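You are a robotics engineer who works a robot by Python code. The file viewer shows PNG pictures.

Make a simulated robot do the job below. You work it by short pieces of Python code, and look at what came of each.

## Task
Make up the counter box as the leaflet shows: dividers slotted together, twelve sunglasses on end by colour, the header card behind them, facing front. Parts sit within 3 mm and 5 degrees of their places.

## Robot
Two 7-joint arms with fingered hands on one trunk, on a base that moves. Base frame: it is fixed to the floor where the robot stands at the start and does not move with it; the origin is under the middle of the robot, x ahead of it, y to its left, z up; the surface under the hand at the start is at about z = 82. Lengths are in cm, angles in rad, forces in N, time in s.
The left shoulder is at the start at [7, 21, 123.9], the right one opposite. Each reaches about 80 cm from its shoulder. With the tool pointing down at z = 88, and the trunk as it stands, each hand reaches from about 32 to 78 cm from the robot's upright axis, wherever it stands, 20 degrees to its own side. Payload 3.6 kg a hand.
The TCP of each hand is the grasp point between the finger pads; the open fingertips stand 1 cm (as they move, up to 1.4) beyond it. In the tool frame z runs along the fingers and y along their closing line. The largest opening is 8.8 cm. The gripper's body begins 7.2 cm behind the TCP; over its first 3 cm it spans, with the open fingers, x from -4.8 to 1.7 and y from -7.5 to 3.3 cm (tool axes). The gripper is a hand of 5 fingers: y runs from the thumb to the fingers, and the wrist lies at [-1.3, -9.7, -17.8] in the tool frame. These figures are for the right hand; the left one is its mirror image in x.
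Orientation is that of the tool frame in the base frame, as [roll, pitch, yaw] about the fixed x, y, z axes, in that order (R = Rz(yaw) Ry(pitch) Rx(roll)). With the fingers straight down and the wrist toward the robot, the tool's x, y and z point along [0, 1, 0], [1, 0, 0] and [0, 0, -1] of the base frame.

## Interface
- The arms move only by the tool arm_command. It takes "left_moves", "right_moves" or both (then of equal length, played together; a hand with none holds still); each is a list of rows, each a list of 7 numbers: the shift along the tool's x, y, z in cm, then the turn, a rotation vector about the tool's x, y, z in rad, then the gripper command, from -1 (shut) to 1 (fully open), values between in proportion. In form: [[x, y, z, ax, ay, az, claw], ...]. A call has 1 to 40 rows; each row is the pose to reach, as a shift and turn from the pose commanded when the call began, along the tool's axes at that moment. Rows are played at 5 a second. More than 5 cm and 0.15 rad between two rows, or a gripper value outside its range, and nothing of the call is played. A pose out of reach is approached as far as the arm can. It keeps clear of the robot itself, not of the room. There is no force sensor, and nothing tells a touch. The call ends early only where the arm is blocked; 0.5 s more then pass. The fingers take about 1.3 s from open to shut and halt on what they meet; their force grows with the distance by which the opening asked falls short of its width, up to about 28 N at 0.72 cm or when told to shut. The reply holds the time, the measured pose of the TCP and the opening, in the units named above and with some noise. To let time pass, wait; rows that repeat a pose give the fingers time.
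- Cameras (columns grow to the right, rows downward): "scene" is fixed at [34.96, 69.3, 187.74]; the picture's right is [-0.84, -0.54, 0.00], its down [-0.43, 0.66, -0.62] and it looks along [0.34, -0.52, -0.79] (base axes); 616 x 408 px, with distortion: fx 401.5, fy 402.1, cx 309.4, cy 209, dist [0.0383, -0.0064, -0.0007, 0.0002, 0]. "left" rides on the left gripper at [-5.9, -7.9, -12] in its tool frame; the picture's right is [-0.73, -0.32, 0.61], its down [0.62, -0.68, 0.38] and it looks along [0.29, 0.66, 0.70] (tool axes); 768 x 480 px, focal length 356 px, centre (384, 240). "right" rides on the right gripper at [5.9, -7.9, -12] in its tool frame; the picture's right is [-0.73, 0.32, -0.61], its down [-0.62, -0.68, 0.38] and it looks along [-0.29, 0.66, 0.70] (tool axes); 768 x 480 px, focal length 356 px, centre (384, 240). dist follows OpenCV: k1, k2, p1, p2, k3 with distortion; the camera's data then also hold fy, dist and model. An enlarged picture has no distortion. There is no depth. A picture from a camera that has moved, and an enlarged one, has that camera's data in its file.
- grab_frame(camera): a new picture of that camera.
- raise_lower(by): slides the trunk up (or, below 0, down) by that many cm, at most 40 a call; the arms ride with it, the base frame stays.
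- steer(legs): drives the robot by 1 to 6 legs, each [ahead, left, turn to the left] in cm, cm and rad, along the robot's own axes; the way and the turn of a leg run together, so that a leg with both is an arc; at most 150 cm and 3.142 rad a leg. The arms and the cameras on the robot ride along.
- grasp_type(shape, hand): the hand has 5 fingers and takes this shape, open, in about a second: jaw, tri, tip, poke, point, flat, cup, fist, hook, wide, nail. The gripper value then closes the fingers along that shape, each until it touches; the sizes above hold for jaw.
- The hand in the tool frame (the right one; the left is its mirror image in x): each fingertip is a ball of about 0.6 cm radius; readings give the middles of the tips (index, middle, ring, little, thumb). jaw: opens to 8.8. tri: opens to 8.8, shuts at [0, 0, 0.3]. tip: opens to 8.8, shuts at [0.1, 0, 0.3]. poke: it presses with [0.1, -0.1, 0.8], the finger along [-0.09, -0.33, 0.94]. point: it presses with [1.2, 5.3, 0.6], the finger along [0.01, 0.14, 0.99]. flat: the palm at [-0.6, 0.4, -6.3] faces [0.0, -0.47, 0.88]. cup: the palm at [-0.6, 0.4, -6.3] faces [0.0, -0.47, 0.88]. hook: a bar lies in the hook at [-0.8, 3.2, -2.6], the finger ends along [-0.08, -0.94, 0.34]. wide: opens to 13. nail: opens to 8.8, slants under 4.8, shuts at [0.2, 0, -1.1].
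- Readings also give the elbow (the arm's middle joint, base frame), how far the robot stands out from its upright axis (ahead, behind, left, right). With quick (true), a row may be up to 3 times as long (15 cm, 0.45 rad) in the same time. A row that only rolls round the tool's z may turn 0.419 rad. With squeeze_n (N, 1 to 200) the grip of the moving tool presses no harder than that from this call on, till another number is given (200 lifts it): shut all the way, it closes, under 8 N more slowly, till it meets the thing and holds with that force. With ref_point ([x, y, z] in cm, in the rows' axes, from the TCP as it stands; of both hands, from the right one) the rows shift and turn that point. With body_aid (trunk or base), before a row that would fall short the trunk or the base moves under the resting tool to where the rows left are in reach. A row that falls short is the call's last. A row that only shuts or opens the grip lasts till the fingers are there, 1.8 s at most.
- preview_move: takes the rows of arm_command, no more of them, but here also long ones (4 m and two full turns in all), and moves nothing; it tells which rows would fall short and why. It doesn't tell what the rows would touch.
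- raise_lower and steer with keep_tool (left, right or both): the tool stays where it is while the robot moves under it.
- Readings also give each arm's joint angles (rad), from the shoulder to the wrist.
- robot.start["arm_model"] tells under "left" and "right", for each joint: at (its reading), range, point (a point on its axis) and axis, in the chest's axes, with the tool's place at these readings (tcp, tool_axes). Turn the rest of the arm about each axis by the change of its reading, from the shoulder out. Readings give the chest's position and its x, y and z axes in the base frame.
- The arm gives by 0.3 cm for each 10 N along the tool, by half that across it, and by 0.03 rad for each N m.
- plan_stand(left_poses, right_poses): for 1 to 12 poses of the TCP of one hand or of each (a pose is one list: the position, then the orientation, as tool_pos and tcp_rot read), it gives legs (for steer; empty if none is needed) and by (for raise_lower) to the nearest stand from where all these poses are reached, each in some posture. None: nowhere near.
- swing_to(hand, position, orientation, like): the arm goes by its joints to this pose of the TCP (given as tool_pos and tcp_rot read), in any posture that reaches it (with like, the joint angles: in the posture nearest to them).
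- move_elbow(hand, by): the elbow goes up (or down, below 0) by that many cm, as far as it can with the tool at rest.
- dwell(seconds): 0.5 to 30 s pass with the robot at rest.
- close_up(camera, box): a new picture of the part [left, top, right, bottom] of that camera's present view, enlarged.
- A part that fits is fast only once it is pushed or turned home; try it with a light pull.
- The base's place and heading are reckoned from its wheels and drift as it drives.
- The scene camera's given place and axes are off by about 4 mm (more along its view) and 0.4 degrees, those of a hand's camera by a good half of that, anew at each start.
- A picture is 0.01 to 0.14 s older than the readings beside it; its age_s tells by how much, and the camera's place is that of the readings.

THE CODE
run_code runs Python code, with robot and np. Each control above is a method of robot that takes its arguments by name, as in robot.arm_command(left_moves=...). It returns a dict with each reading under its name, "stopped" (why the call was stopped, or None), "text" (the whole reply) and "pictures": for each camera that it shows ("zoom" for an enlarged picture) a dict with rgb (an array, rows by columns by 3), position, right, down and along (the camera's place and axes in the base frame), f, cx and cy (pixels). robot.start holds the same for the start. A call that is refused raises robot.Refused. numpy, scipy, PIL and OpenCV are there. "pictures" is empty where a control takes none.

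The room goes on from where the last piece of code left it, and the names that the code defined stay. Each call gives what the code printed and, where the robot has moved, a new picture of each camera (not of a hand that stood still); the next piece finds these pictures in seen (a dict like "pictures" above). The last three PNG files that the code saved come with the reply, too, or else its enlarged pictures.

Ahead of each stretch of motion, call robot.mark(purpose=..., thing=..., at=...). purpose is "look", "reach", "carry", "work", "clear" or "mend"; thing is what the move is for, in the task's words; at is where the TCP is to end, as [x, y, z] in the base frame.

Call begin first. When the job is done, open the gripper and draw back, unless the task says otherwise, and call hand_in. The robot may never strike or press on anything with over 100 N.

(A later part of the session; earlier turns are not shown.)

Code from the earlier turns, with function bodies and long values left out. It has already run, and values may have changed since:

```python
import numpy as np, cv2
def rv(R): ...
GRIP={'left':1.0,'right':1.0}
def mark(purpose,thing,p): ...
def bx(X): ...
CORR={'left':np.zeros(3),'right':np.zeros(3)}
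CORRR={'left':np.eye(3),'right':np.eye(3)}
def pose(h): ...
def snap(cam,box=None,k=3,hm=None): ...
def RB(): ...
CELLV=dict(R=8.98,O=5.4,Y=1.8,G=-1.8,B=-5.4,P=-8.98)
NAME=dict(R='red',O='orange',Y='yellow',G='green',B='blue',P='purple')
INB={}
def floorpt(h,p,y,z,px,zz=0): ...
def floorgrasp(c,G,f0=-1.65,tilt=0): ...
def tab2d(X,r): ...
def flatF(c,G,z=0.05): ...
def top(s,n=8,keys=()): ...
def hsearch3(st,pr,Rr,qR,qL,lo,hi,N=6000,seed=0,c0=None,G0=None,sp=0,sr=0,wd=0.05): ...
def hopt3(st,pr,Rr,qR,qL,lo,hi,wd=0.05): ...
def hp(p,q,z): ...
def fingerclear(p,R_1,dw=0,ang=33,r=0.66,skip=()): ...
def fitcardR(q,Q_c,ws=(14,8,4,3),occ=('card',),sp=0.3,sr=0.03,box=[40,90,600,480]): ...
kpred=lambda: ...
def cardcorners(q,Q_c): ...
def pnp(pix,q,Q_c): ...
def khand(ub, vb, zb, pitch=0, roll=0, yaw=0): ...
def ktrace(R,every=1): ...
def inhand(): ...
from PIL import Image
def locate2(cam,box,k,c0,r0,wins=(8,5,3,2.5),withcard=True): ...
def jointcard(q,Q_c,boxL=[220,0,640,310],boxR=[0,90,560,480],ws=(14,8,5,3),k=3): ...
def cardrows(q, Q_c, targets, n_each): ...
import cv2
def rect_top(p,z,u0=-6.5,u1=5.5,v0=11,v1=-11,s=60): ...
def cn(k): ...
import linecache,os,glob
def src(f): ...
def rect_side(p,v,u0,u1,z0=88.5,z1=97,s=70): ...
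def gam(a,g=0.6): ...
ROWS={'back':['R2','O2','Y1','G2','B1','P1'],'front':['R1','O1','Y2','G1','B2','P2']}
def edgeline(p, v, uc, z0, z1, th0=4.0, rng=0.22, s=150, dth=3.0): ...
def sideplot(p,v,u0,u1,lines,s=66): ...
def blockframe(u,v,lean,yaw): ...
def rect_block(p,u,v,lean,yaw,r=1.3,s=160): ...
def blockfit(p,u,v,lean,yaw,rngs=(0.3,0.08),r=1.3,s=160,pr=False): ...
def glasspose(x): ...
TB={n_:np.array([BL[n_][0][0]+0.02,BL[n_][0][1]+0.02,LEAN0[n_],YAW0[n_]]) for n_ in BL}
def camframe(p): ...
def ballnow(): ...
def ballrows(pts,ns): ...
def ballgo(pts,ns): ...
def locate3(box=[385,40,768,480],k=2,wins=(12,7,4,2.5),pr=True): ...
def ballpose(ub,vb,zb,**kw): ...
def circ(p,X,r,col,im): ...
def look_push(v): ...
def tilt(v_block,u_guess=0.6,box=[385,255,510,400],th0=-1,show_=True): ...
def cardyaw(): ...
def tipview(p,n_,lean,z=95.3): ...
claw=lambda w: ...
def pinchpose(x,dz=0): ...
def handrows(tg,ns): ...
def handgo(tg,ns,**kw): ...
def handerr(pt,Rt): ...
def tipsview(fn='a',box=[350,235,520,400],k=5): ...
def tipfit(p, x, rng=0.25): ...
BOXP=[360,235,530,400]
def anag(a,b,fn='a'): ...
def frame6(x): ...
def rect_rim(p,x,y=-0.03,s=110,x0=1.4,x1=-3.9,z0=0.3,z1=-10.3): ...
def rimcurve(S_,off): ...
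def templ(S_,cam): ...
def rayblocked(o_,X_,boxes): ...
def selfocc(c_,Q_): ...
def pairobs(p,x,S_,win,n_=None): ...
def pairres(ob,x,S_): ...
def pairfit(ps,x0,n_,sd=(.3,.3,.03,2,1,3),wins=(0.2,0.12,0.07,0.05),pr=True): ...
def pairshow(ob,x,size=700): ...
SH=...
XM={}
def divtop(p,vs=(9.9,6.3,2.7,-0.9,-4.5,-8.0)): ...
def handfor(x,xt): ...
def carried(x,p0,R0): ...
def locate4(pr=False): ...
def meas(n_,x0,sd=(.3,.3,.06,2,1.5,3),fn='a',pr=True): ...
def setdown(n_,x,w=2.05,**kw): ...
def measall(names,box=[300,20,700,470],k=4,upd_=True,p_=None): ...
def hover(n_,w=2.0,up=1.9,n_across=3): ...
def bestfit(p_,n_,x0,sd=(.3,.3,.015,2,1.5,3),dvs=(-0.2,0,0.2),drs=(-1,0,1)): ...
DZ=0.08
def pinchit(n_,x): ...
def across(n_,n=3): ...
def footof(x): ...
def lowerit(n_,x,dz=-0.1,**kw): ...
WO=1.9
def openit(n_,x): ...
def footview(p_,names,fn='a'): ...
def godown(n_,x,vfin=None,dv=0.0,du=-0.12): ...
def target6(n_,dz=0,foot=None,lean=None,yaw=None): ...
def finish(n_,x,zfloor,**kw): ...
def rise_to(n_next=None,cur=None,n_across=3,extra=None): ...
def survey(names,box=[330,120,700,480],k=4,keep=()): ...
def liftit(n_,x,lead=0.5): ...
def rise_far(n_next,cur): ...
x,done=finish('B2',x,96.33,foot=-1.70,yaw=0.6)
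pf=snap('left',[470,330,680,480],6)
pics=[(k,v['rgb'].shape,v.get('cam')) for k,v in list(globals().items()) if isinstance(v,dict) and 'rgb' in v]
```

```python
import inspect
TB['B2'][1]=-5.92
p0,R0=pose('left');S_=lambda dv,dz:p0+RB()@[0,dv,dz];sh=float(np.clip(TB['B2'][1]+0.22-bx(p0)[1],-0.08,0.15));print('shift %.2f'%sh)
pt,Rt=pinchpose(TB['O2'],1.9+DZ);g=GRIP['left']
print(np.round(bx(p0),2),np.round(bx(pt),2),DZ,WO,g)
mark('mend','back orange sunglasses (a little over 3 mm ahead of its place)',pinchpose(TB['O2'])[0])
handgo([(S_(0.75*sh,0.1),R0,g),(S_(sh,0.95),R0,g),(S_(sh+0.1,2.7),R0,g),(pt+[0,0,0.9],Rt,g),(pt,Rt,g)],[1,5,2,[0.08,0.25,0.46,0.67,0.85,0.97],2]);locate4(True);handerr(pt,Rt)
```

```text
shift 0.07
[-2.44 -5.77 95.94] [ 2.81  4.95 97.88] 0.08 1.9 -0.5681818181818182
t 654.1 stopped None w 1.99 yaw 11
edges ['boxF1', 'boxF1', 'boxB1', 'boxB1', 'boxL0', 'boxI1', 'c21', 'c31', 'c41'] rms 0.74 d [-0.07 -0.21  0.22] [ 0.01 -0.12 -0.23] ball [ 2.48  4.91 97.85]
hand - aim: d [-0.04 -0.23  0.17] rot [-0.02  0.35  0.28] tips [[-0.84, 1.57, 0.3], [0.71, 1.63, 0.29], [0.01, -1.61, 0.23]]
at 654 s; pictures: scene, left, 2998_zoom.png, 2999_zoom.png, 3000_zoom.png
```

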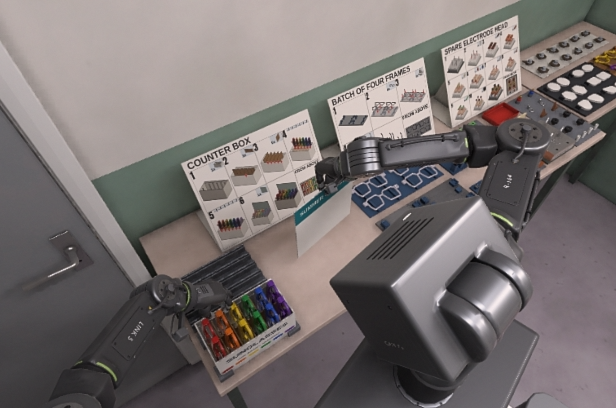

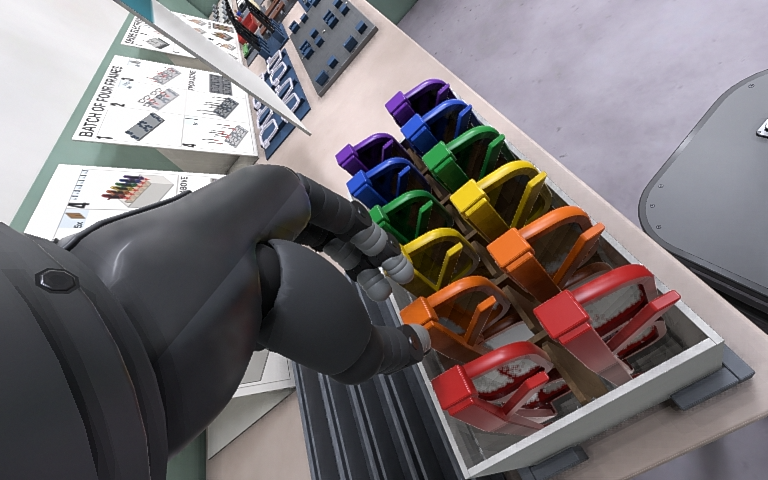

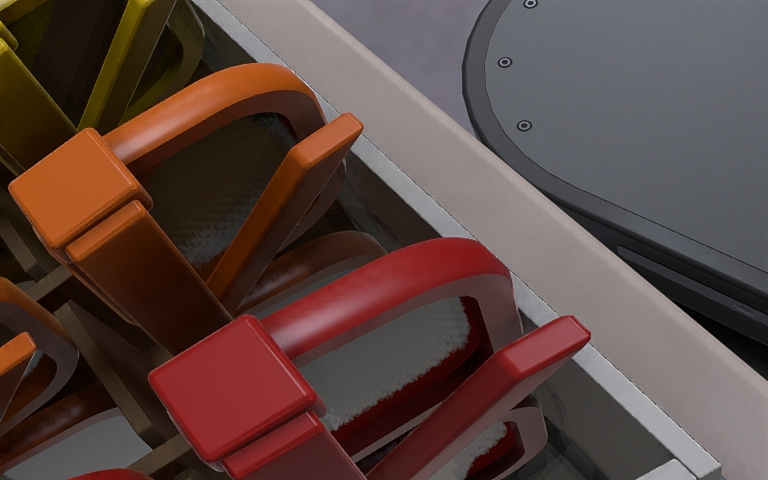

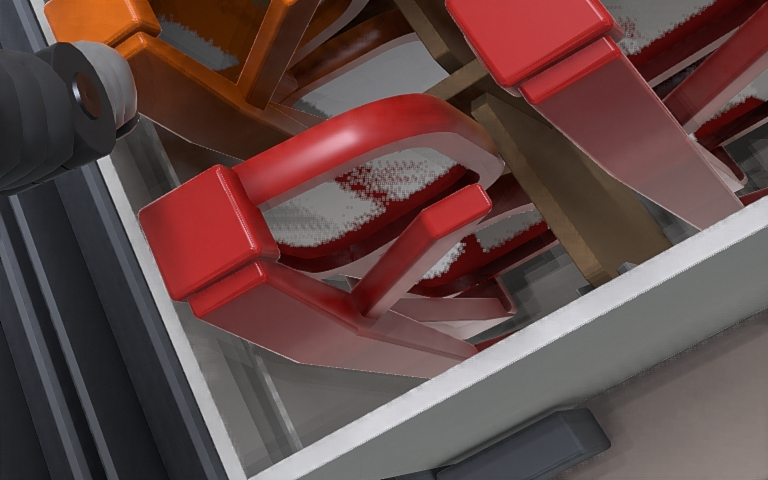

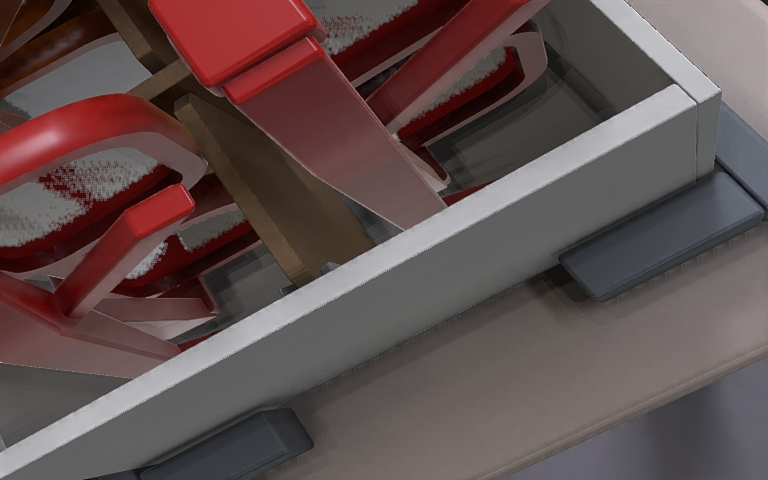

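```python
old={k:v.copy() for k,v in TB.items()}
p_=survey(['R2','O2','Y1','G2','B1','P1','R1','O1','Y2','G1','B2','P2'],box=[320,60,700,450],k=4,keep=tuple(TB))
```

```text
R2 top [ 2.84  8.19 96.42] lean/roll/yaw [ 3.9 -0.3 -2.2] foot [ 3.78  8.12 82.41] n [[29, 29, 0, 1, 9, 9, 9]] mad 0.004 se [0.01 0.01 0.01 0.26 0.18 0.25]
O2 top [ 2.95  4.55 96.42] lean/roll/yaw [ 2.6 -0.2 -0.8] foot [ 3.6   4.5  82.39] n [[38, 26, 11, 12, 6, 9, 9]] mad 0.003 se [0.01 0.01 0.01 0.22 0.06 0.21]
Y1 top [ 2.82  1.02 96.42] lean/roll/yaw [ 4.  -0.3 -2. ] foot [ 3.8   0.94 82.41] n [[26, 24, 1, 1, 9, 7, 9]] mad 0.003 se [0.02 0.02 0.01 0.25 0.16 0.41]
G2 top [ 2.93 -2.48 96.42] lean/roll/yaw [ 2.6  0.2 -0.4] foot [ 3.58 -2.44 82.39] n [[25, 19, 0, 0, 3, 6, 9]] mad 0.002 se [0.02 0.02 0.01 0.36 0.43 0.5 ]
B1 top [ 2.85 -6.23 96.42] lean/roll/yaw [ 3.6  0.7 -0.8] foot [ 3.73 -6.07 82.41] n [[24, 14, 0, 0, 9, 9, 9]] mad 0.003 se [0.01 0.03 0.01 0.26 0.47 0.5 ]
P1 top [ 2.78 -9.7  96.42] lean/roll/yaw [ 4.2  0.2 -1.1] foot [ 3.82 -9.65 82.42] n [[24, 12, 0, 0, 9, 9, 9]] mad 0.004 se [0.01 0.03 0.01 0.26 0.83 0.54]
R1 top [-2.31  8.15 96.42] lean/roll/yaw [ 2.2 -0.2 -2.1] foot [-1.78  8.1  82.39] n [[26, 30, 10, 9, 9, 9, 9]] mad 0.005 se [0.01 0.01 0.01 0.08 0.11 0.17]
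O1 top [-2.3   4.69 96.42] lean/roll/yaw [ 1.6  0.9 -1.3] foot [-1.9   4.92 82.39] n [[17, 18, 12, 14, 9, 9, 9]] mad 0.005 se [0.01 0.01 0.01 0.18 0.07 0.24]
Y2 top [-2.27  1.05 96.42] lean/roll/yaw [ 1.9 -0.2 -0.2] foot [-1.82  1.01 82.39] n [[23, 28, 0, 0, 9, 9, 9]] mad 0.002 se [0.01 0.02 0.01 0.14 0.14 0.25]
G1 top [-2.3  -2.65 96.42] lean/roll/yaw [ 1.7 -0.7 -1.9] foot [-1.89 -2.83 82.39] n [[21, 19, 0, 0, 9, 9, 9]] mad 0.002 se [0.01 0.02 0.01 0.18 0.67 0.32]
B2 top [-2.27 -6.19 96.42] lean/roll/yaw [1.8 0.3 0.3] foot [-1.83 -6.12 82.39] n [[16, 13, 0, 0, 9, 9, 9]] mad 0.001 se [0.01 0.03 0.01 0.23 0.71 0.41]
P2 top [-2.37 -9.51 96.42] lean/roll/yaw [ 2.5 -0.7 -1.6] foot [-1.76 -9.68 82.39] n [[12, 12, 0, 0, 9, 9, 9]] mad 0.003 se [0.01 0.03 0.01 0.55 0.89 0.93]
at 654 s; pictures: 3007_zoom.png, 3008_zoom.png, 3009_zoom.png
```

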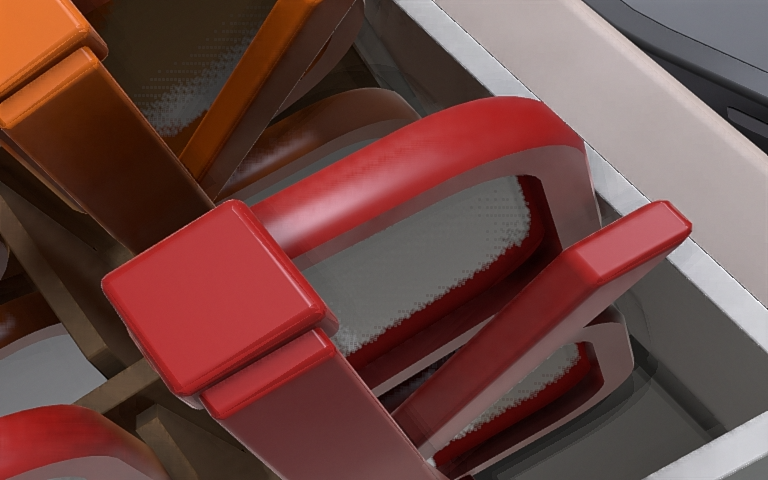

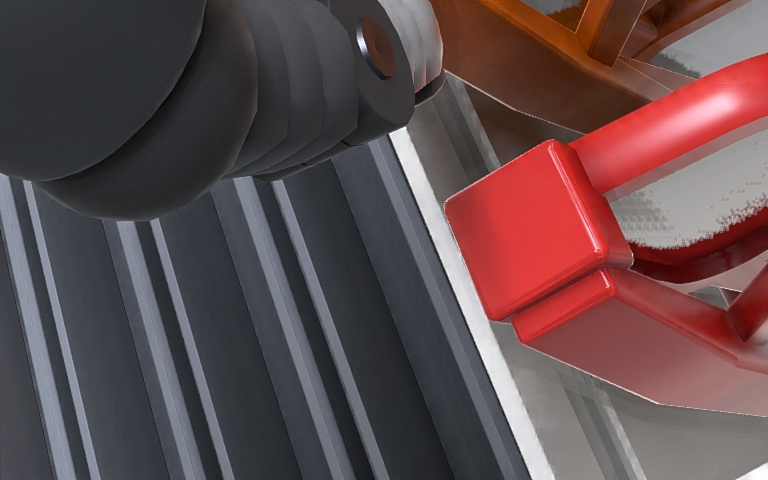

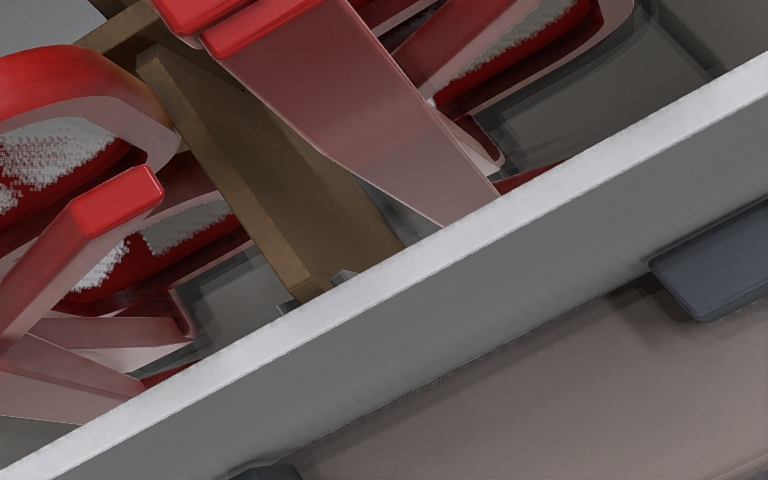

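```python
print(CORR['left'],np.degrees(rv(CORRR['left'])))
for i in range(2):
    p,ov=locate3(box=[385,60,768,480],k=3,wins=(20,12,7,4,2.5),pr=True)
print(CORR['left'],np.degrees(rv(CORRR['left'])))
Image.fromarray(ov).save('/tmp/a.png')
ps=snap('scene',[185,262,308,385],6);ims=[]
for n_ in ['R2','O2','Y1','G2','B1','P1','R1','O1','Y2','G1','B2','P2']:
    t,a0,res=blockfit(ps,*TB[n_],rngs=(0.3,0.12,0.06));print(n_,t.round(2),TB[n_].round(2));ims.append(cv2.resize(a0,(300,300)))
Image.fromarray(np.vstack([np.hstack(ims[:6]),np.hstack(ims[6:])])).save('/tmp/b.png')
```

```text
[ 0.08 -0.1   0.09] [-0.11 -0.    0.22]
edges ['boxF1', 'boxF1', 'boxF2', 'boxB1', 'boxB1', 'boxB2', 'boxL0', 'boxL0', 'boxI1', 'c11', 'c21', 'c21', 'c31', 'c41', 'c51'] rms 0.51 d [ 0.03 -0.08  0.07] [-0.08 -0.16 -0.15] ball [ 2.46  5.15 97.84]
edges ['boxF1', 'boxF1', 'boxF2', 'boxB1', 'boxB1', 'boxB2', 'boxL0', 'boxL0', 'boxR0', 'boxI1', 'c11', 'c21', 'c21', 'c31', 'c41', 'c51'] rms 0.56 d [ 0.04 -0.09  0.08] [-0.11 -0.16 -0.12] ball [ 2.46  5.14 97.84]
[0.06 0.13 0.08] [-0.01 -0.14  0.23]
R2 [ 2.74  8.42  3.91 -0.59] [ 2.82  8.41  3.91 -1.84]
O2 [2.87 4.74 2.41 0.01] [2.96 4.77 2.41 0.06]
Y1 [ 2.72  1.19  4.1  -0.05] [ 2.78  1.23  4.1  -2.1 ]
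G2 [ 2.88 -2.31  3.33 -0.9 ] [ 2.88 -2.26  3.33  0.55]
B1 [ 2.89 -6.05  4.06 -0.75] [ 2.81 -5.95  4.06  0.1 ]
P1 [ 2.73 -9.5   4.1  -1.71] [ 2.78 -9.54  4.1  -2.06]
R1 [-2.41  8.35  2.72 -1.25] [-2.37  8.44  2.72 -1.  ]
O1 [-2.41  4.89  2.79  0.02] [-2.37  4.93  2.79 -0.48]
Y2 [-2.36  1.24  2.32  0.24] [-2.33  1.4   2.32  0.24]
G1 [-2.36 -2.46  2.34 -1.38] [-2.37 -2.32  2.34 -1.78]
B2 [-2.32 -5.99  2.36 -0.28] [-2.33 -5.92  2.36  0.67]
P2 [-2.4  -9.29  3.03 -1.91] [-2.42 -9.31  3.03 -1.81]
at 654 s; pictures: a.png, b.png
```

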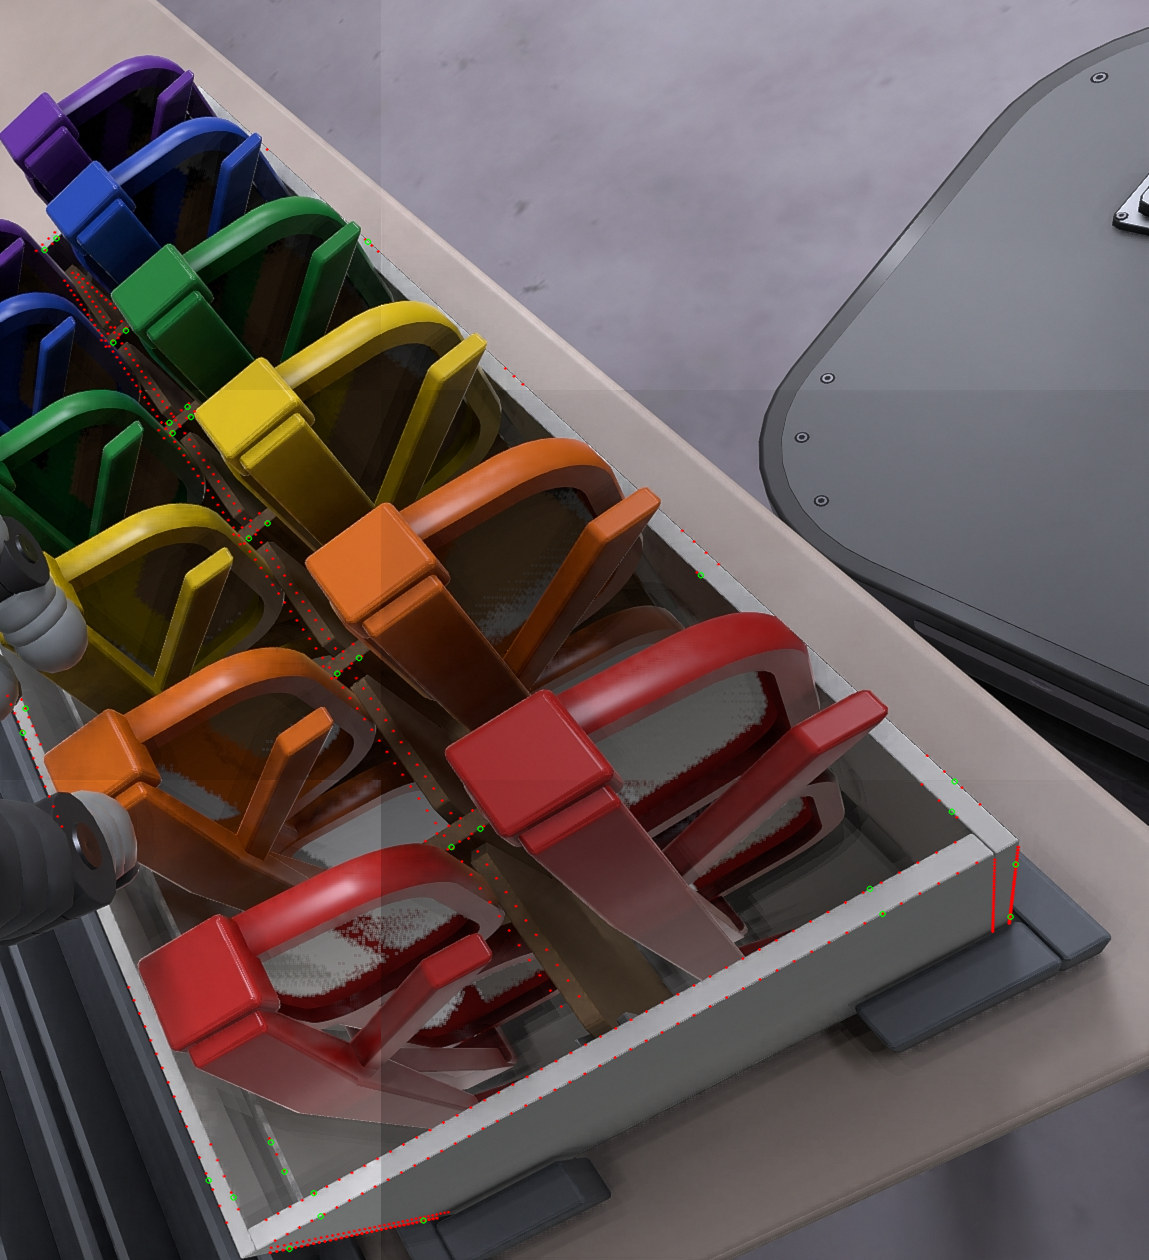

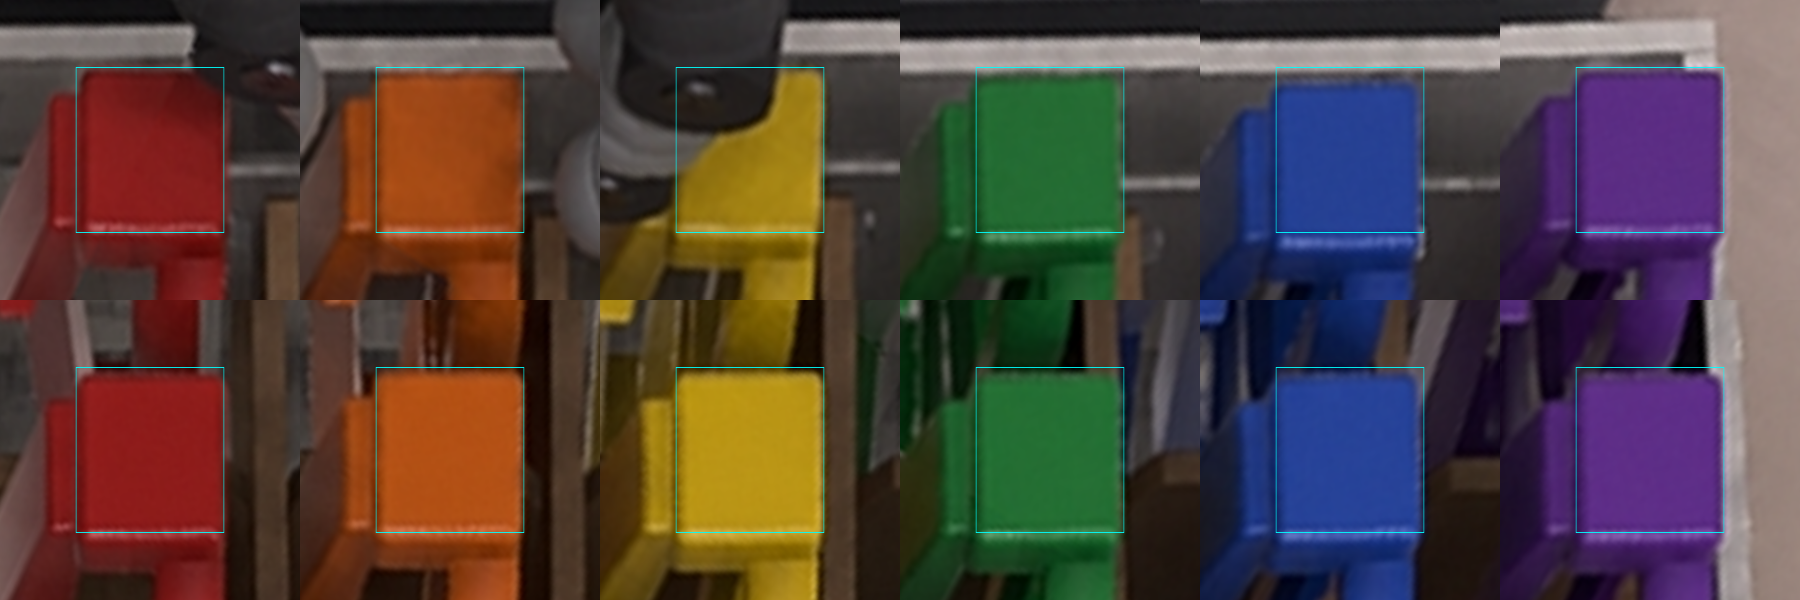

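```python
def locate4(pr=False):
    return locate3(box=[385,60,768,480],k=3,wins=(18,12,7,4,2.5),pr=pr)
ALLN=['R2','O2','Y1','G2','B1','P1','R1','O1','Y2','G1','B2','P2']
print(CELLV, SH)
p_=survey(ALLN,box=[320,60,700,450],k=4)
def centre(n_,x):
    c_,Q_=frame6(x);c=bx(c_+Q_@[-1.585,0.54,-7.02]);u0=(3.565 if n_ in ROWS['back'] else -1.84)-1.585
    return np.array([c[0]-u0,c[1]-CELLV[n_[0]]])
for n_ in ALLN:
    e=centre(n_,XM[n_]);print(n_,e.round(2),'%.2f'%np.linalg.norm(e),'angle %.1f'%np.linalg.norm(XM[n_][3:]))
```

```text
{'R': 8.96, 'O': 5.4, 'Y': 1.8, 'G': -1.8, 'B': -5.4, 'P': -8.93} [-3.38 -0.42  0.2  -6.53  0.2   1.5   1.52  0.42 -0.07 -3.38  0.8  -1.25]
R2 top [ 2.83  8.43 96.42] lean/roll/yaw [ 4.  -0.2 -2.2] foot [ 3.81  8.38 82.41] n [[29, 29, 0, 1, 9, 9, 9]] mad 0.004 se [0.01 0.01 0.01 0.26 0.18 0.25]
O2 top [ 2.94  4.8  96.42] lean/roll/yaw [ 2.8 -0.1 -0.8] foot [ 3.62  4.76 82.39] n [[38, 26, 11, 12, 6, 9, 9]] mad 0.003 se [0.01 0.01 0.01 0.23 0.06 0.21]
Y1 top [ 2.81  1.27 96.42] lean/roll/yaw [ 4.1 -0.3 -2. ] foot [ 3.8   1.21 82.42] n [[25, 23, 0, 0, 8, 3, 9]] mad 0.002 se [0.02 0.02 0.01 0.26 0.23 0.42]
G2 top [ 2.92 -2.23 96.42] lean/roll/yaw [ 2.8  0.2 -0.3] foot [ 3.6  -2.17 82.4 ] n [[26, 17, 0, 0, 2, 6, 9]] mad 0.001 se [0.02 0.02 0.01 0.37 0.43 0.5 ]
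B1 top [ 2.82 -5.96 96.42] lean/roll/yaw [ 3.9  0.8 -0.5] foot [ 3.78 -5.76 82.41] n [[23, 12, 0, 0, 9, 9, 9]] mad 0.003 se [0.01 0.03 0.01 0.27 0.49 0.51]
P1 top [ 2.77 -9.4  96.42] lean/roll/yaw [ 3.   0.3 -2.8] foot [ 3.5  -9.31 82.4 ] n [[26, 12, 0, 0, 9, 9, 9]] mad 0.005 se [0.01 0.03 0.01 0.3  0.85 0.62]
R1 top [-2.32  8.39 96.42] lean/roll/yaw [ 2.3 -0.1 -2.1] foot [-1.76  8.36 82.39] n [[26, 30, 10, 9, 9, 9, 9]] mad 0.005 se [0.01 0.01 0.01 0.07 0.1  0.17]
O1 top [-2.31  4.95 96.42] lean/roll/yaw [ 2.2 -0.1 -1.2] foot [-1.77  4.93 82.39] n [[17, 19, 11, 1, 9, 9, 9]] mad 0.002 se [0.01 0.01 0.01 0.27 0.07 0.24]
Y2 top [-2.28  1.31 96.42] lean/roll/yaw [ 2.1 -0.1 -0.1] foot [-1.78  1.29 82.39] n [[21, 22, 0, 0, 9, 9, 9]] mad 0.001 se [0.01 0.02 0.01 0.15 0.23 0.28]
G1 top [-2.31 -2.38 96.42] lean/roll/yaw [ 1.9 -0.4 -1.8] foot [-1.84 -2.48 82.39] n [[16, 15, 0, 0, 9, 9, 9]] mad 0.001 se [0.01 0.02 0.01 0.21 0.69 0.34]
B2 top [-2.28 -5.9  96.42] lean/roll/yaw [2.2 0.4 0.9] foot [-1.74 -5.8  82.39] n [[13, 13, 0, 0, 9, 9, 9]] mad 0.002 se [0.01 0.03 0.01 0.46 0.9  0.71]
P2 top [-2.39 -9.2  96.42] lean/roll/yaw [ 2.8 -0.3 -1.4] foot [-1.71 -9.29 82.39] n [[12, 12, 0, 0, 9, 9, 9]] mad 0.004 se [0.01 0.03 0.01 0.57 0.92 0.97]
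R2 [-0.22  0.05] 0.23 angle 4.6
O2 [-0.28 -0.06] 0.29 angle 2.9
Y1 [-0.24  0.03] 0.24 angle 4.5
G2 [-0.3   0.15] 0.34 angle 2.8
B1 [-0.26  0.09] 0.27 angle 4.0
P1 [-0.4   0.19] 0.44 angle 4.1
R1 [-0.18  0.01] 0.18 angle 3.1
O1 [-0.19  0.11] 0.22 angle 2.5
Y2 [-0.19  0.04] 0.19 angle 2.1
G1 [-0.22 -0.04] 0.22 angle 2.6
B2 [-0.18  0.07] 0.19 angle 2.4
P2 [-0.19  0.26] 0.32 angle 3.1
at 654 s; pictures: 3031_zoom.png, 3032_zoom.png, 3033_zoom.png
```

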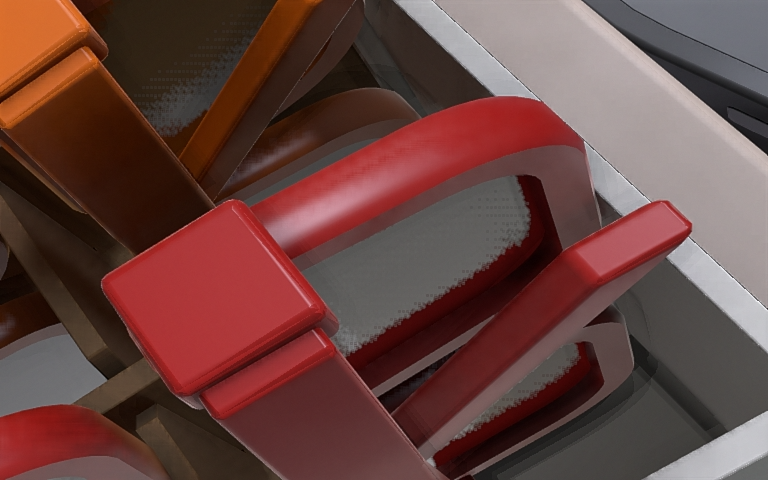

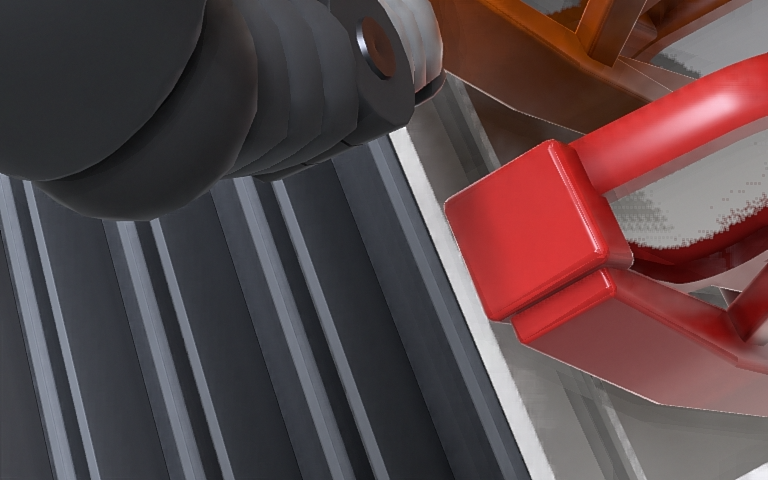

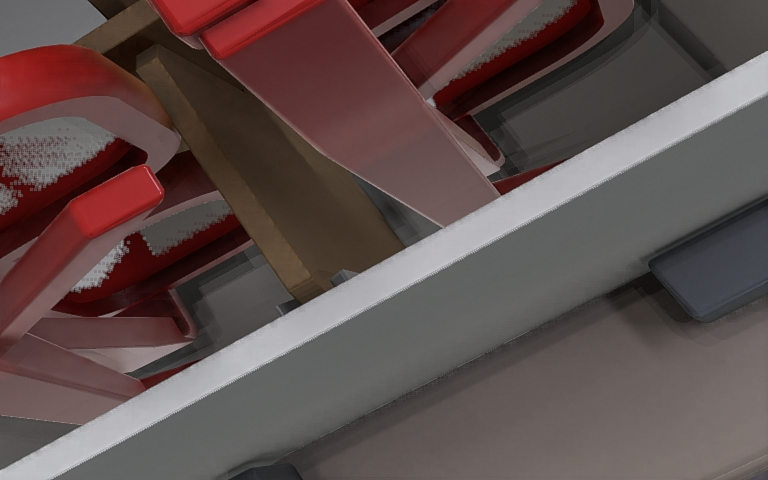

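```python
for n_,t in (('P1',old['P1']),('P2',old['P2'])): TB[n_]=t.copy();XM[n_]=np.array([t[0]+.02,t[1]+.02,96.42,t[2],-0.3,t[3]]);INB[n_]=glasspose(TB[n_])
def target6(n_,dz=0,foot=None,lean=None,yaw=None):
    back=n_ in ROWS['back'];foot=(3.80 if back else -1.72) if foot is None else foot;lean=(3.5 if back else 2.1) if lean is None else lean;yaw=(0.3 if back else 0.0) if yaw is None else yaw
    return np.array([foot-14.04*np.sin(np.radians(lean)),CELLV[n_[0]]-0.54+(0.02 if back else 0.05),96.42+dz,lean,0,yaw])
print(target6('O2'))
godown('O2',XM['O2'],vfin=4.84)
p_=snap('left',BOXP,5)
x,ob=bestfit(p_,'O2',XM['O2']);Image.fromarray(pairshow(ob[0],x,800)).save('/tmp/a.png')
```

```text
[ 2.94  4.88 96.42  3.5   0.    0.3 ]
t 655.7 stopped None w 1.99 yaw 11
hand - aim: d [-0.03 -0.04 -0.09] rot [-0.26  0.13  0.03] tips [[-0.84, 1.57, 0.3], [0.71, 1.63, 0.29], [0.01, -1.61, 0.23]]
O2 top [ 2.93  4.81 96.41] lean/roll/yaw [ 2.7 -0.2 -0.6] foot [ 3.6   4.76 82.39] n [[42, 32, 2, 2, 9, 9, 9]] mad 0.002 se [0.01 0.01 0.01 0.18 0.07 0.24]
at 656 s; pictures: scene, left, a.png
```

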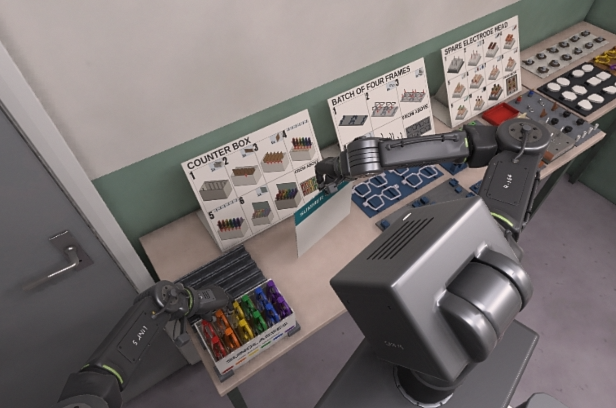

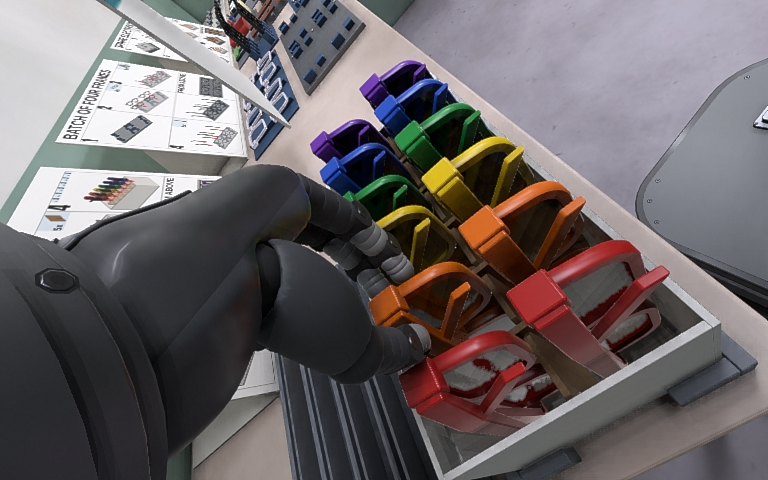

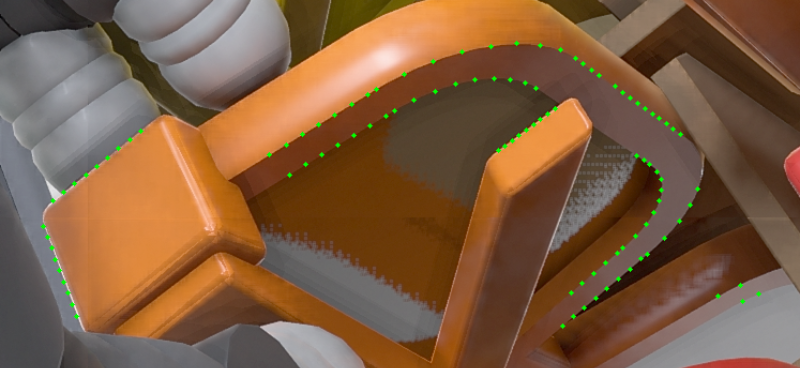

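```python
x=pinchit('O2',x);zf=x[2];print('zf',zf)
x=liftit('O2',x)
```

```text
w 1.15 tips [[-0.71, 1.26, 0.4], [0.71, 1.22, 0.25], [0.01, -1.28, 0.23]]
O2 top [ 2.95  4.84 96.39] lean/roll/yaw [ 2.8 -0.2 -0.2] foot [ 3.64  4.8  82.37] n [[40, 31, 3, 2, 9, 9, 9]] mad 0.002 se [0.02 0.03 0.03 0.23 0.09 0.26]
zf 96.38847087982708
t 658.5 stopped None w 1.15 yaw 11
aim [ 2.94  4.88 96.59  3.    0.    0.3 ]
O2 top [ 3.01  4.9  96.58] lean/roll/yaw [3.1 0.  0.1] foot [ 3.77  4.91 82.57] n [[45, 32, 2, 3, 9, 9, 9]] mad 0.002 se [0.02 0.02 0.03 0.22 0.09 0.25]
at 658 s; pictures: scene, left, b.png, a.png
```

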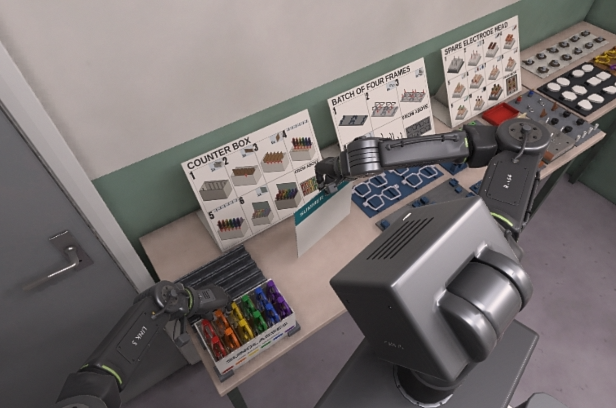

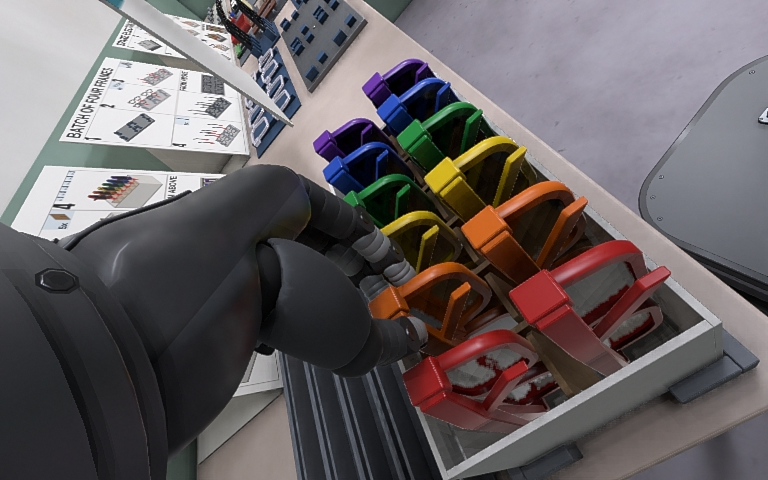

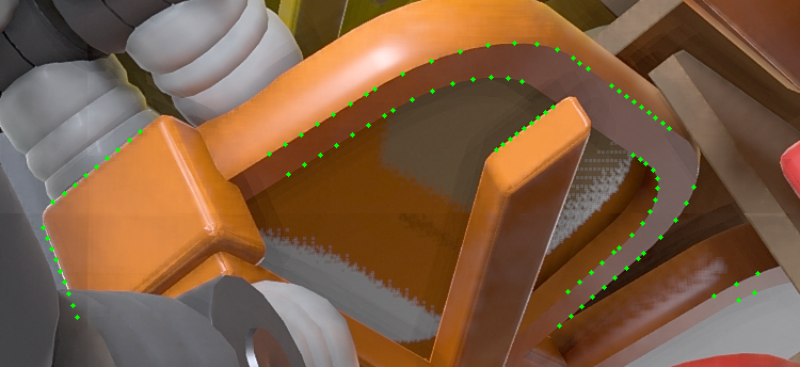

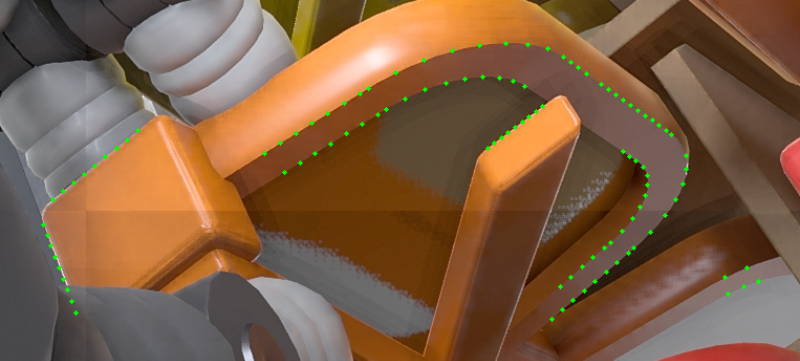

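```python
def finish(n_,x,zfloor,**kw):
    x,zc=lowerit(n_,x,dz=min(zfloor,96.42)-96.42-0.08,**kw);f=footof(x);ft=footof(target6(n_,**kw));e=f-ft;print('foot error',e[:2].round(2))
    if -0.12<e[0]<0.11 and abs(e[1])<0.12 and abs(x[5])<1.8:
        p0,R0=pose('left');d=x[2]-(min(zfloor,96.42)-0.07)
        if d>0.03: handgo([(p0-[0,0,d],R0,-1)],[1])
        x[2]=96.3;return openit(n_,x),True
    return x,False
x,done=finish('O2',x,zf,foot=3.79,lean=3.3);print(done,centre('O2',x))
```

```text
t 659.4 stopped None w 1.15 yaw 11
carried z 96.37; set down: O2 top [ 3.02  4.88 96.38] lean/roll/yaw [3.1 0.1 0.3] foot [ 3.77  4.89 82.36] n [[42, 32, 2, 3, 8, 9, 9]] mad 0.002 se [0.02 0.03 0.03 0.22 0.09 0.26]
foot error [-0.02  0.01]
t 659.6 stopped None w 1.15 yaw 11
let go  : O2 top [ 2.86  4.92 96.42] lean/roll/yaw [ 3.8 -0.1  0.3] foot [ 3.8   4.89 82.41] n [[39, 31, 3, 3, 9, 9, 9]] mad 0.002 se [0.01 0.01 0.01 0.18 0.07 0.24]
total 3.9 deg w 1.78 yaw 11
True [-0.23  0.04]
at 661 s; pictures: scene, left, a.png
```

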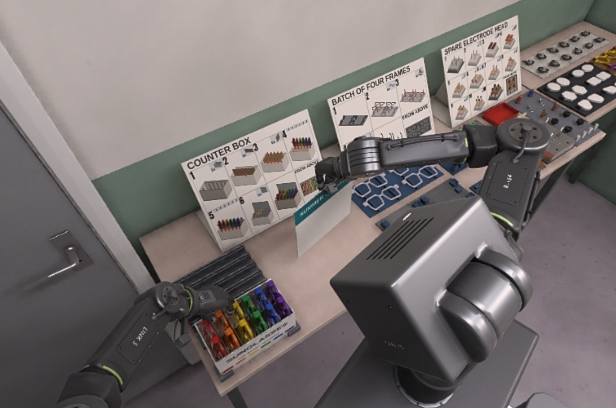

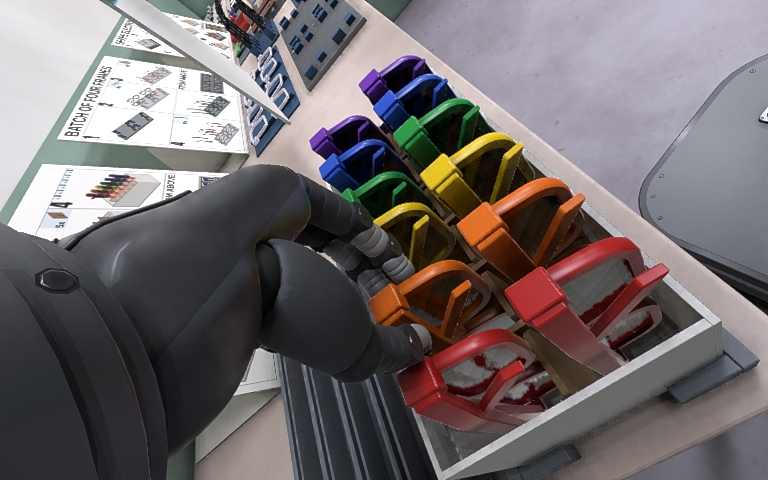

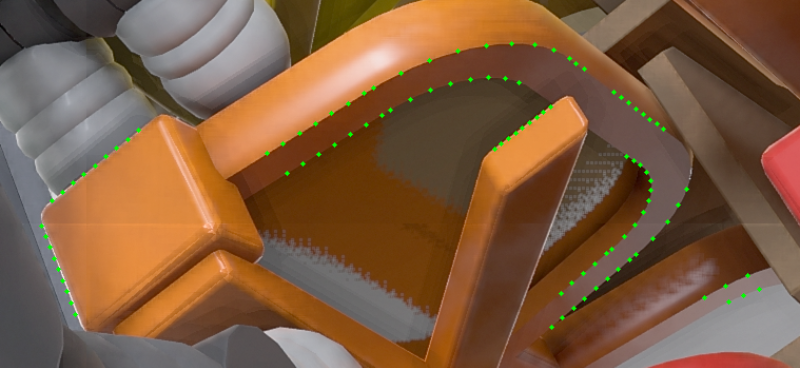

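```python
def rise_far2(n_next,cur,far=True):
    p0,R0=pose('left');S_=lambda dv,dz:p0+RB()@[0,dv,dz];sh=float(np.clip(TB[cur][1]+0.22-bx(p0)[1],-0.08,0.15));print('shift %.2f'%sh)
    pt,Rt=pinchpose(TB[n_next],1.9+DZ);g=GRIP['left']
    mark('mend','%s %s sunglasses (about 3 mm off its place)'%('back' if n_next in ROWS['back'] else 'front',NAME[n_next[0]]),pinchpose(TB[n_next])[0])
    if far: handgo([(S_(0.75*sh,0.1),R0,g),(S_(sh,0.95),R0,g),(S_(sh+0.1,2.5),R0,g),(pt+[0,0,0.7],Rt,g),(pt,Rt,g)],[1,5,2,[0.1,0.32,0.6,0.83,0.97],2])
    else: handgo([(S_(0.75*sh,0.1),R0,g),(S_(sh,0.95),R0,g),(S_(sh,2.1),R0,g),(pt+[0,0,0.3],Rt,g),(pt,Rt,g)],[1,5,2,3,1])
    locate4(True);handerr(pt,Rt)
rise_far2('G2','O2')
p_=survey(['Y1','G2','B1','P1','Y2','G1','B2','P2'],box=[320,100,700,470],k=4,keep=('P1','P2'))
for n_ in ['Y1','G2','B1','Y2','G1','B2']:
    e=centre(n_,XM[n_]);print(n_,e.round(2),'%.2f'%np.linalg.norm(e),'angle %.1f'%np.linalg.norm(XM[n_][3:]))
Image.fromarray(cv2.resize(p_['rgb'],None,fx=.6,fy=.6,interpolation=cv2.INTER_AREA)).save('/tmp/a.png')
```

```text
shift 0.07
t 664.7 stopped None w 1.78 yaw 11
edges ['boxF1', 'boxF1', 'boxB1', 'boxB1', 'boxR0', 'boxI1', 'boxI1', 'c11', 'c21', 'c31', 'c41', 'c41', 'c51', 'c51'] rms 0.75 d [0.06 0.01 0.06] [-0.12 -0.1  -0.16] ball [ 2.55 -1.89 97.61]
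hand - aim: d [ 0.09 -0.02 -0.06] rot [-0.02 -0.32  0.04] tips [[-0.84, 1.48, 0.35], [0.7, 1.66, 0.28], [-0.03, -1.59, 0.25]]
Y1 top [ 2.77  1.23 96.42] lean/roll/yaw [ 4.7 -0.3 -2.2] foot [ 3.92  1.16 82.42] n [[29, 27, 1, 3, 9, 9, 9]] mad 0.005 se [0.01 0.01 0.01 0.27 0.12 0.24]
G2 top [ 2.9  -2.22 96.41] lean/roll/yaw [ 3.3 -0.2 -0.2] foot [ 3.71 -2.28 82.4 ] n [[36, 25, 11, 12, 7, 9, 9]] mad 0.003 se [0.01 0.01 0.01 0.24 0.06 0.26]
B1 top [ 2.85 -5.95 96.42] lean/roll/yaw [ 3.7 -0.1 -0.9] foot [ 3.76 -5.99 82.41] n [[24, 24, 0, 0, 6, 8, 9]] mad 0.003 se [0.02 0.02 0.01 0.3  0.24 0.45]
P1 top [ 2.83 -9.41 96.42] lean/roll/yaw [ 3.7 -0.8 -1.8] foot [ 3.73 -9.6  82.41] n [[25, 14, 0, 0, 4, 7, 9]] mad 0.004 se [0.02 0.02 0.01 0.42 0.45 0.52]
Y2 top [-2.28  1.28 96.42] lean/roll/yaw [ 2.1  0.  -0.3] foot [-1.76  1.29 82.39] n [[24, 27, 11, 11, 9, 9, 9]] mad 0.005 se [0.01 0.01 0.01 0.07 0.11 0.19]
G1 top [-2.31 -2.49 96.42] lean/roll/yaw [ 2.  -0.2 -2. ] foot [-1.82 -2.54 82.39] n [[21, 18, 12, 10, 9, 9, 9]] mad 0.002 se [0.01 0.01 0.01 0.17 0.06 0.2 ]
B2 top [-2.26 -5.9  96.42] lean/roll/yaw [ 1.9 -0.1  0.5] foot [-1.79 -5.94 82.39] n [[20, 18, 0, 0, 9, 9, 9]] mad 0.002 se [0.01 0.02 0.01 0.17 0.55 0.32]
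P2 top [-2.38 -9.24 96.42] lean/roll/yaw [ 3.2 -0.9 -1.1] foot [-1.58 -9.46 82.4 ] n [[13, 14, 0, 0, 9, 9, 9]] mad 0.004 se [0.01 0.02 0.01 0.46 0.94 0.57]
Y1 [-0.19 -0.01] 0.19 angle 5.2
G2 [-0.26  0.1 ] 0.27 angle 3.3
B1 [-0.25 -0.  ] 0.25 angle 3.8
Y2 [-0.18  0.03] 0.18 angle 2.1
G1 [-0.2  -0.12] 0.23 angle 2.8
B2 [-0.19  0.01] 0.19 angle 2.0
at 665 s; pictures: scene, left, a.png
```

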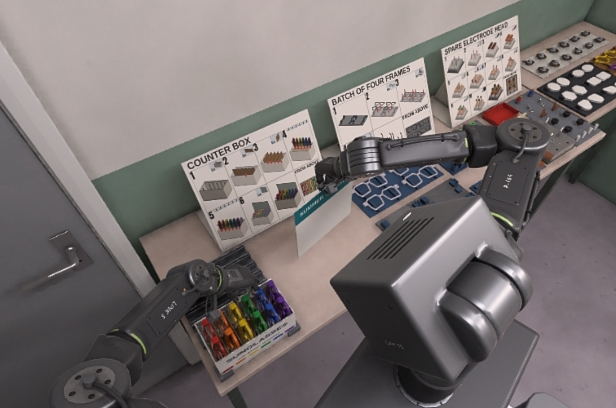

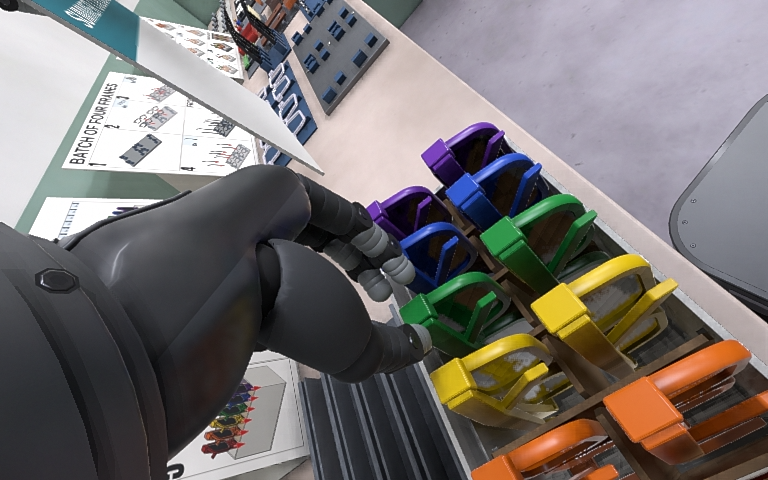

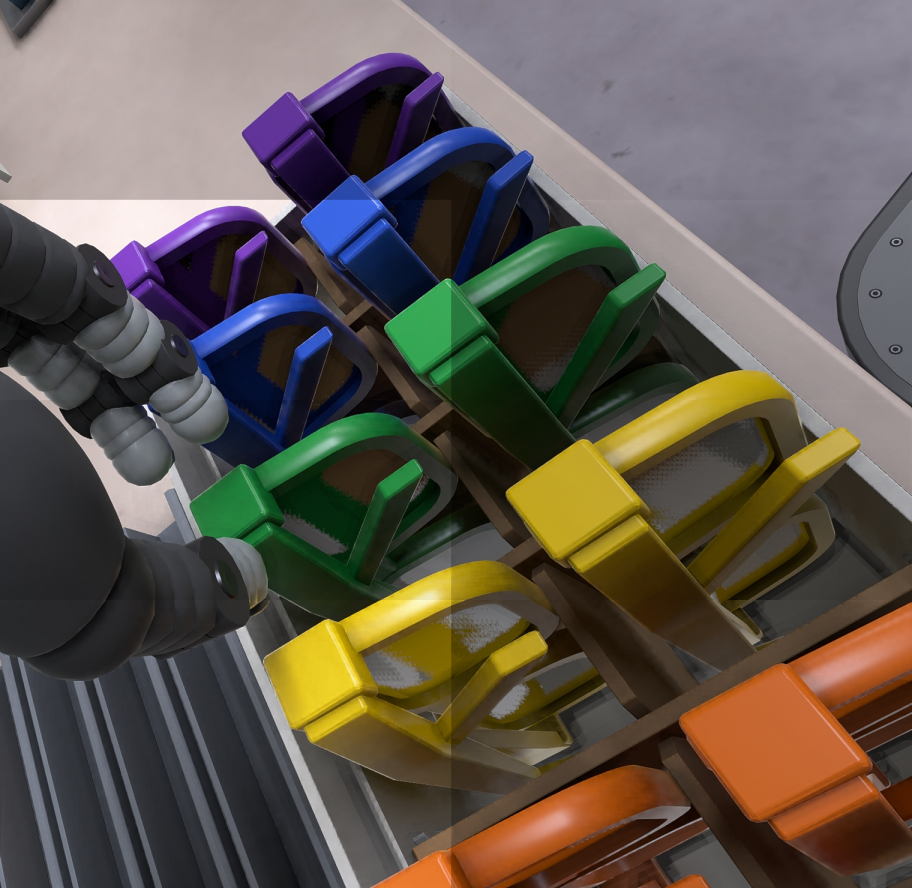

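```python
p_=snap('left',[400,240,600,440],6)
footview(p_,['Y1','G2'],'a')
for dl in (-0.6,0,0.6):
    x,ob=pairfit([p_],XM['Y1']+[0,0,0,dl,0,0],'Y1',sd=(.3,.3,.015,2,1.5,3),wins=(0.1,0.06,0.05))
Image.fromarray(pairshow(ob[0],x,1000)).save('/tmp/b.png')
```

```text
Y1 top [ 2.78  1.23 96.41] lean/roll/yaw [ 4.6 -0.3 -2.2] foot [ 3.91  1.15 82.42] n [[29, 27, 1, 4, 9, 9, 9]] mad 0.004 se [0.01 0.01 0.01 0.25 0.1  0.23]
Y1 top [ 2.78  1.23 96.41] lean/roll/yaw [ 4.7 -0.3 -2.2] foot [ 3.92  1.15 82.42] n [[29, 27, 1, 4, 9, 9, 9]] mad 0.004 se [0.01 0.01 0.01 0.25 0.1  0.23]
Y1 top [ 2.77  1.23 96.41] lean/roll/yaw [ 4.7 -0.3 -2.2] foot [ 3.92  1.15 82.42] n [[29, 27, 1, 3, 9, 9, 9]] mad 0.004 se [0.01 0.01 0.01 0.25 0.1  0.23]
at 665 s; pictures: a.png, b.png
```

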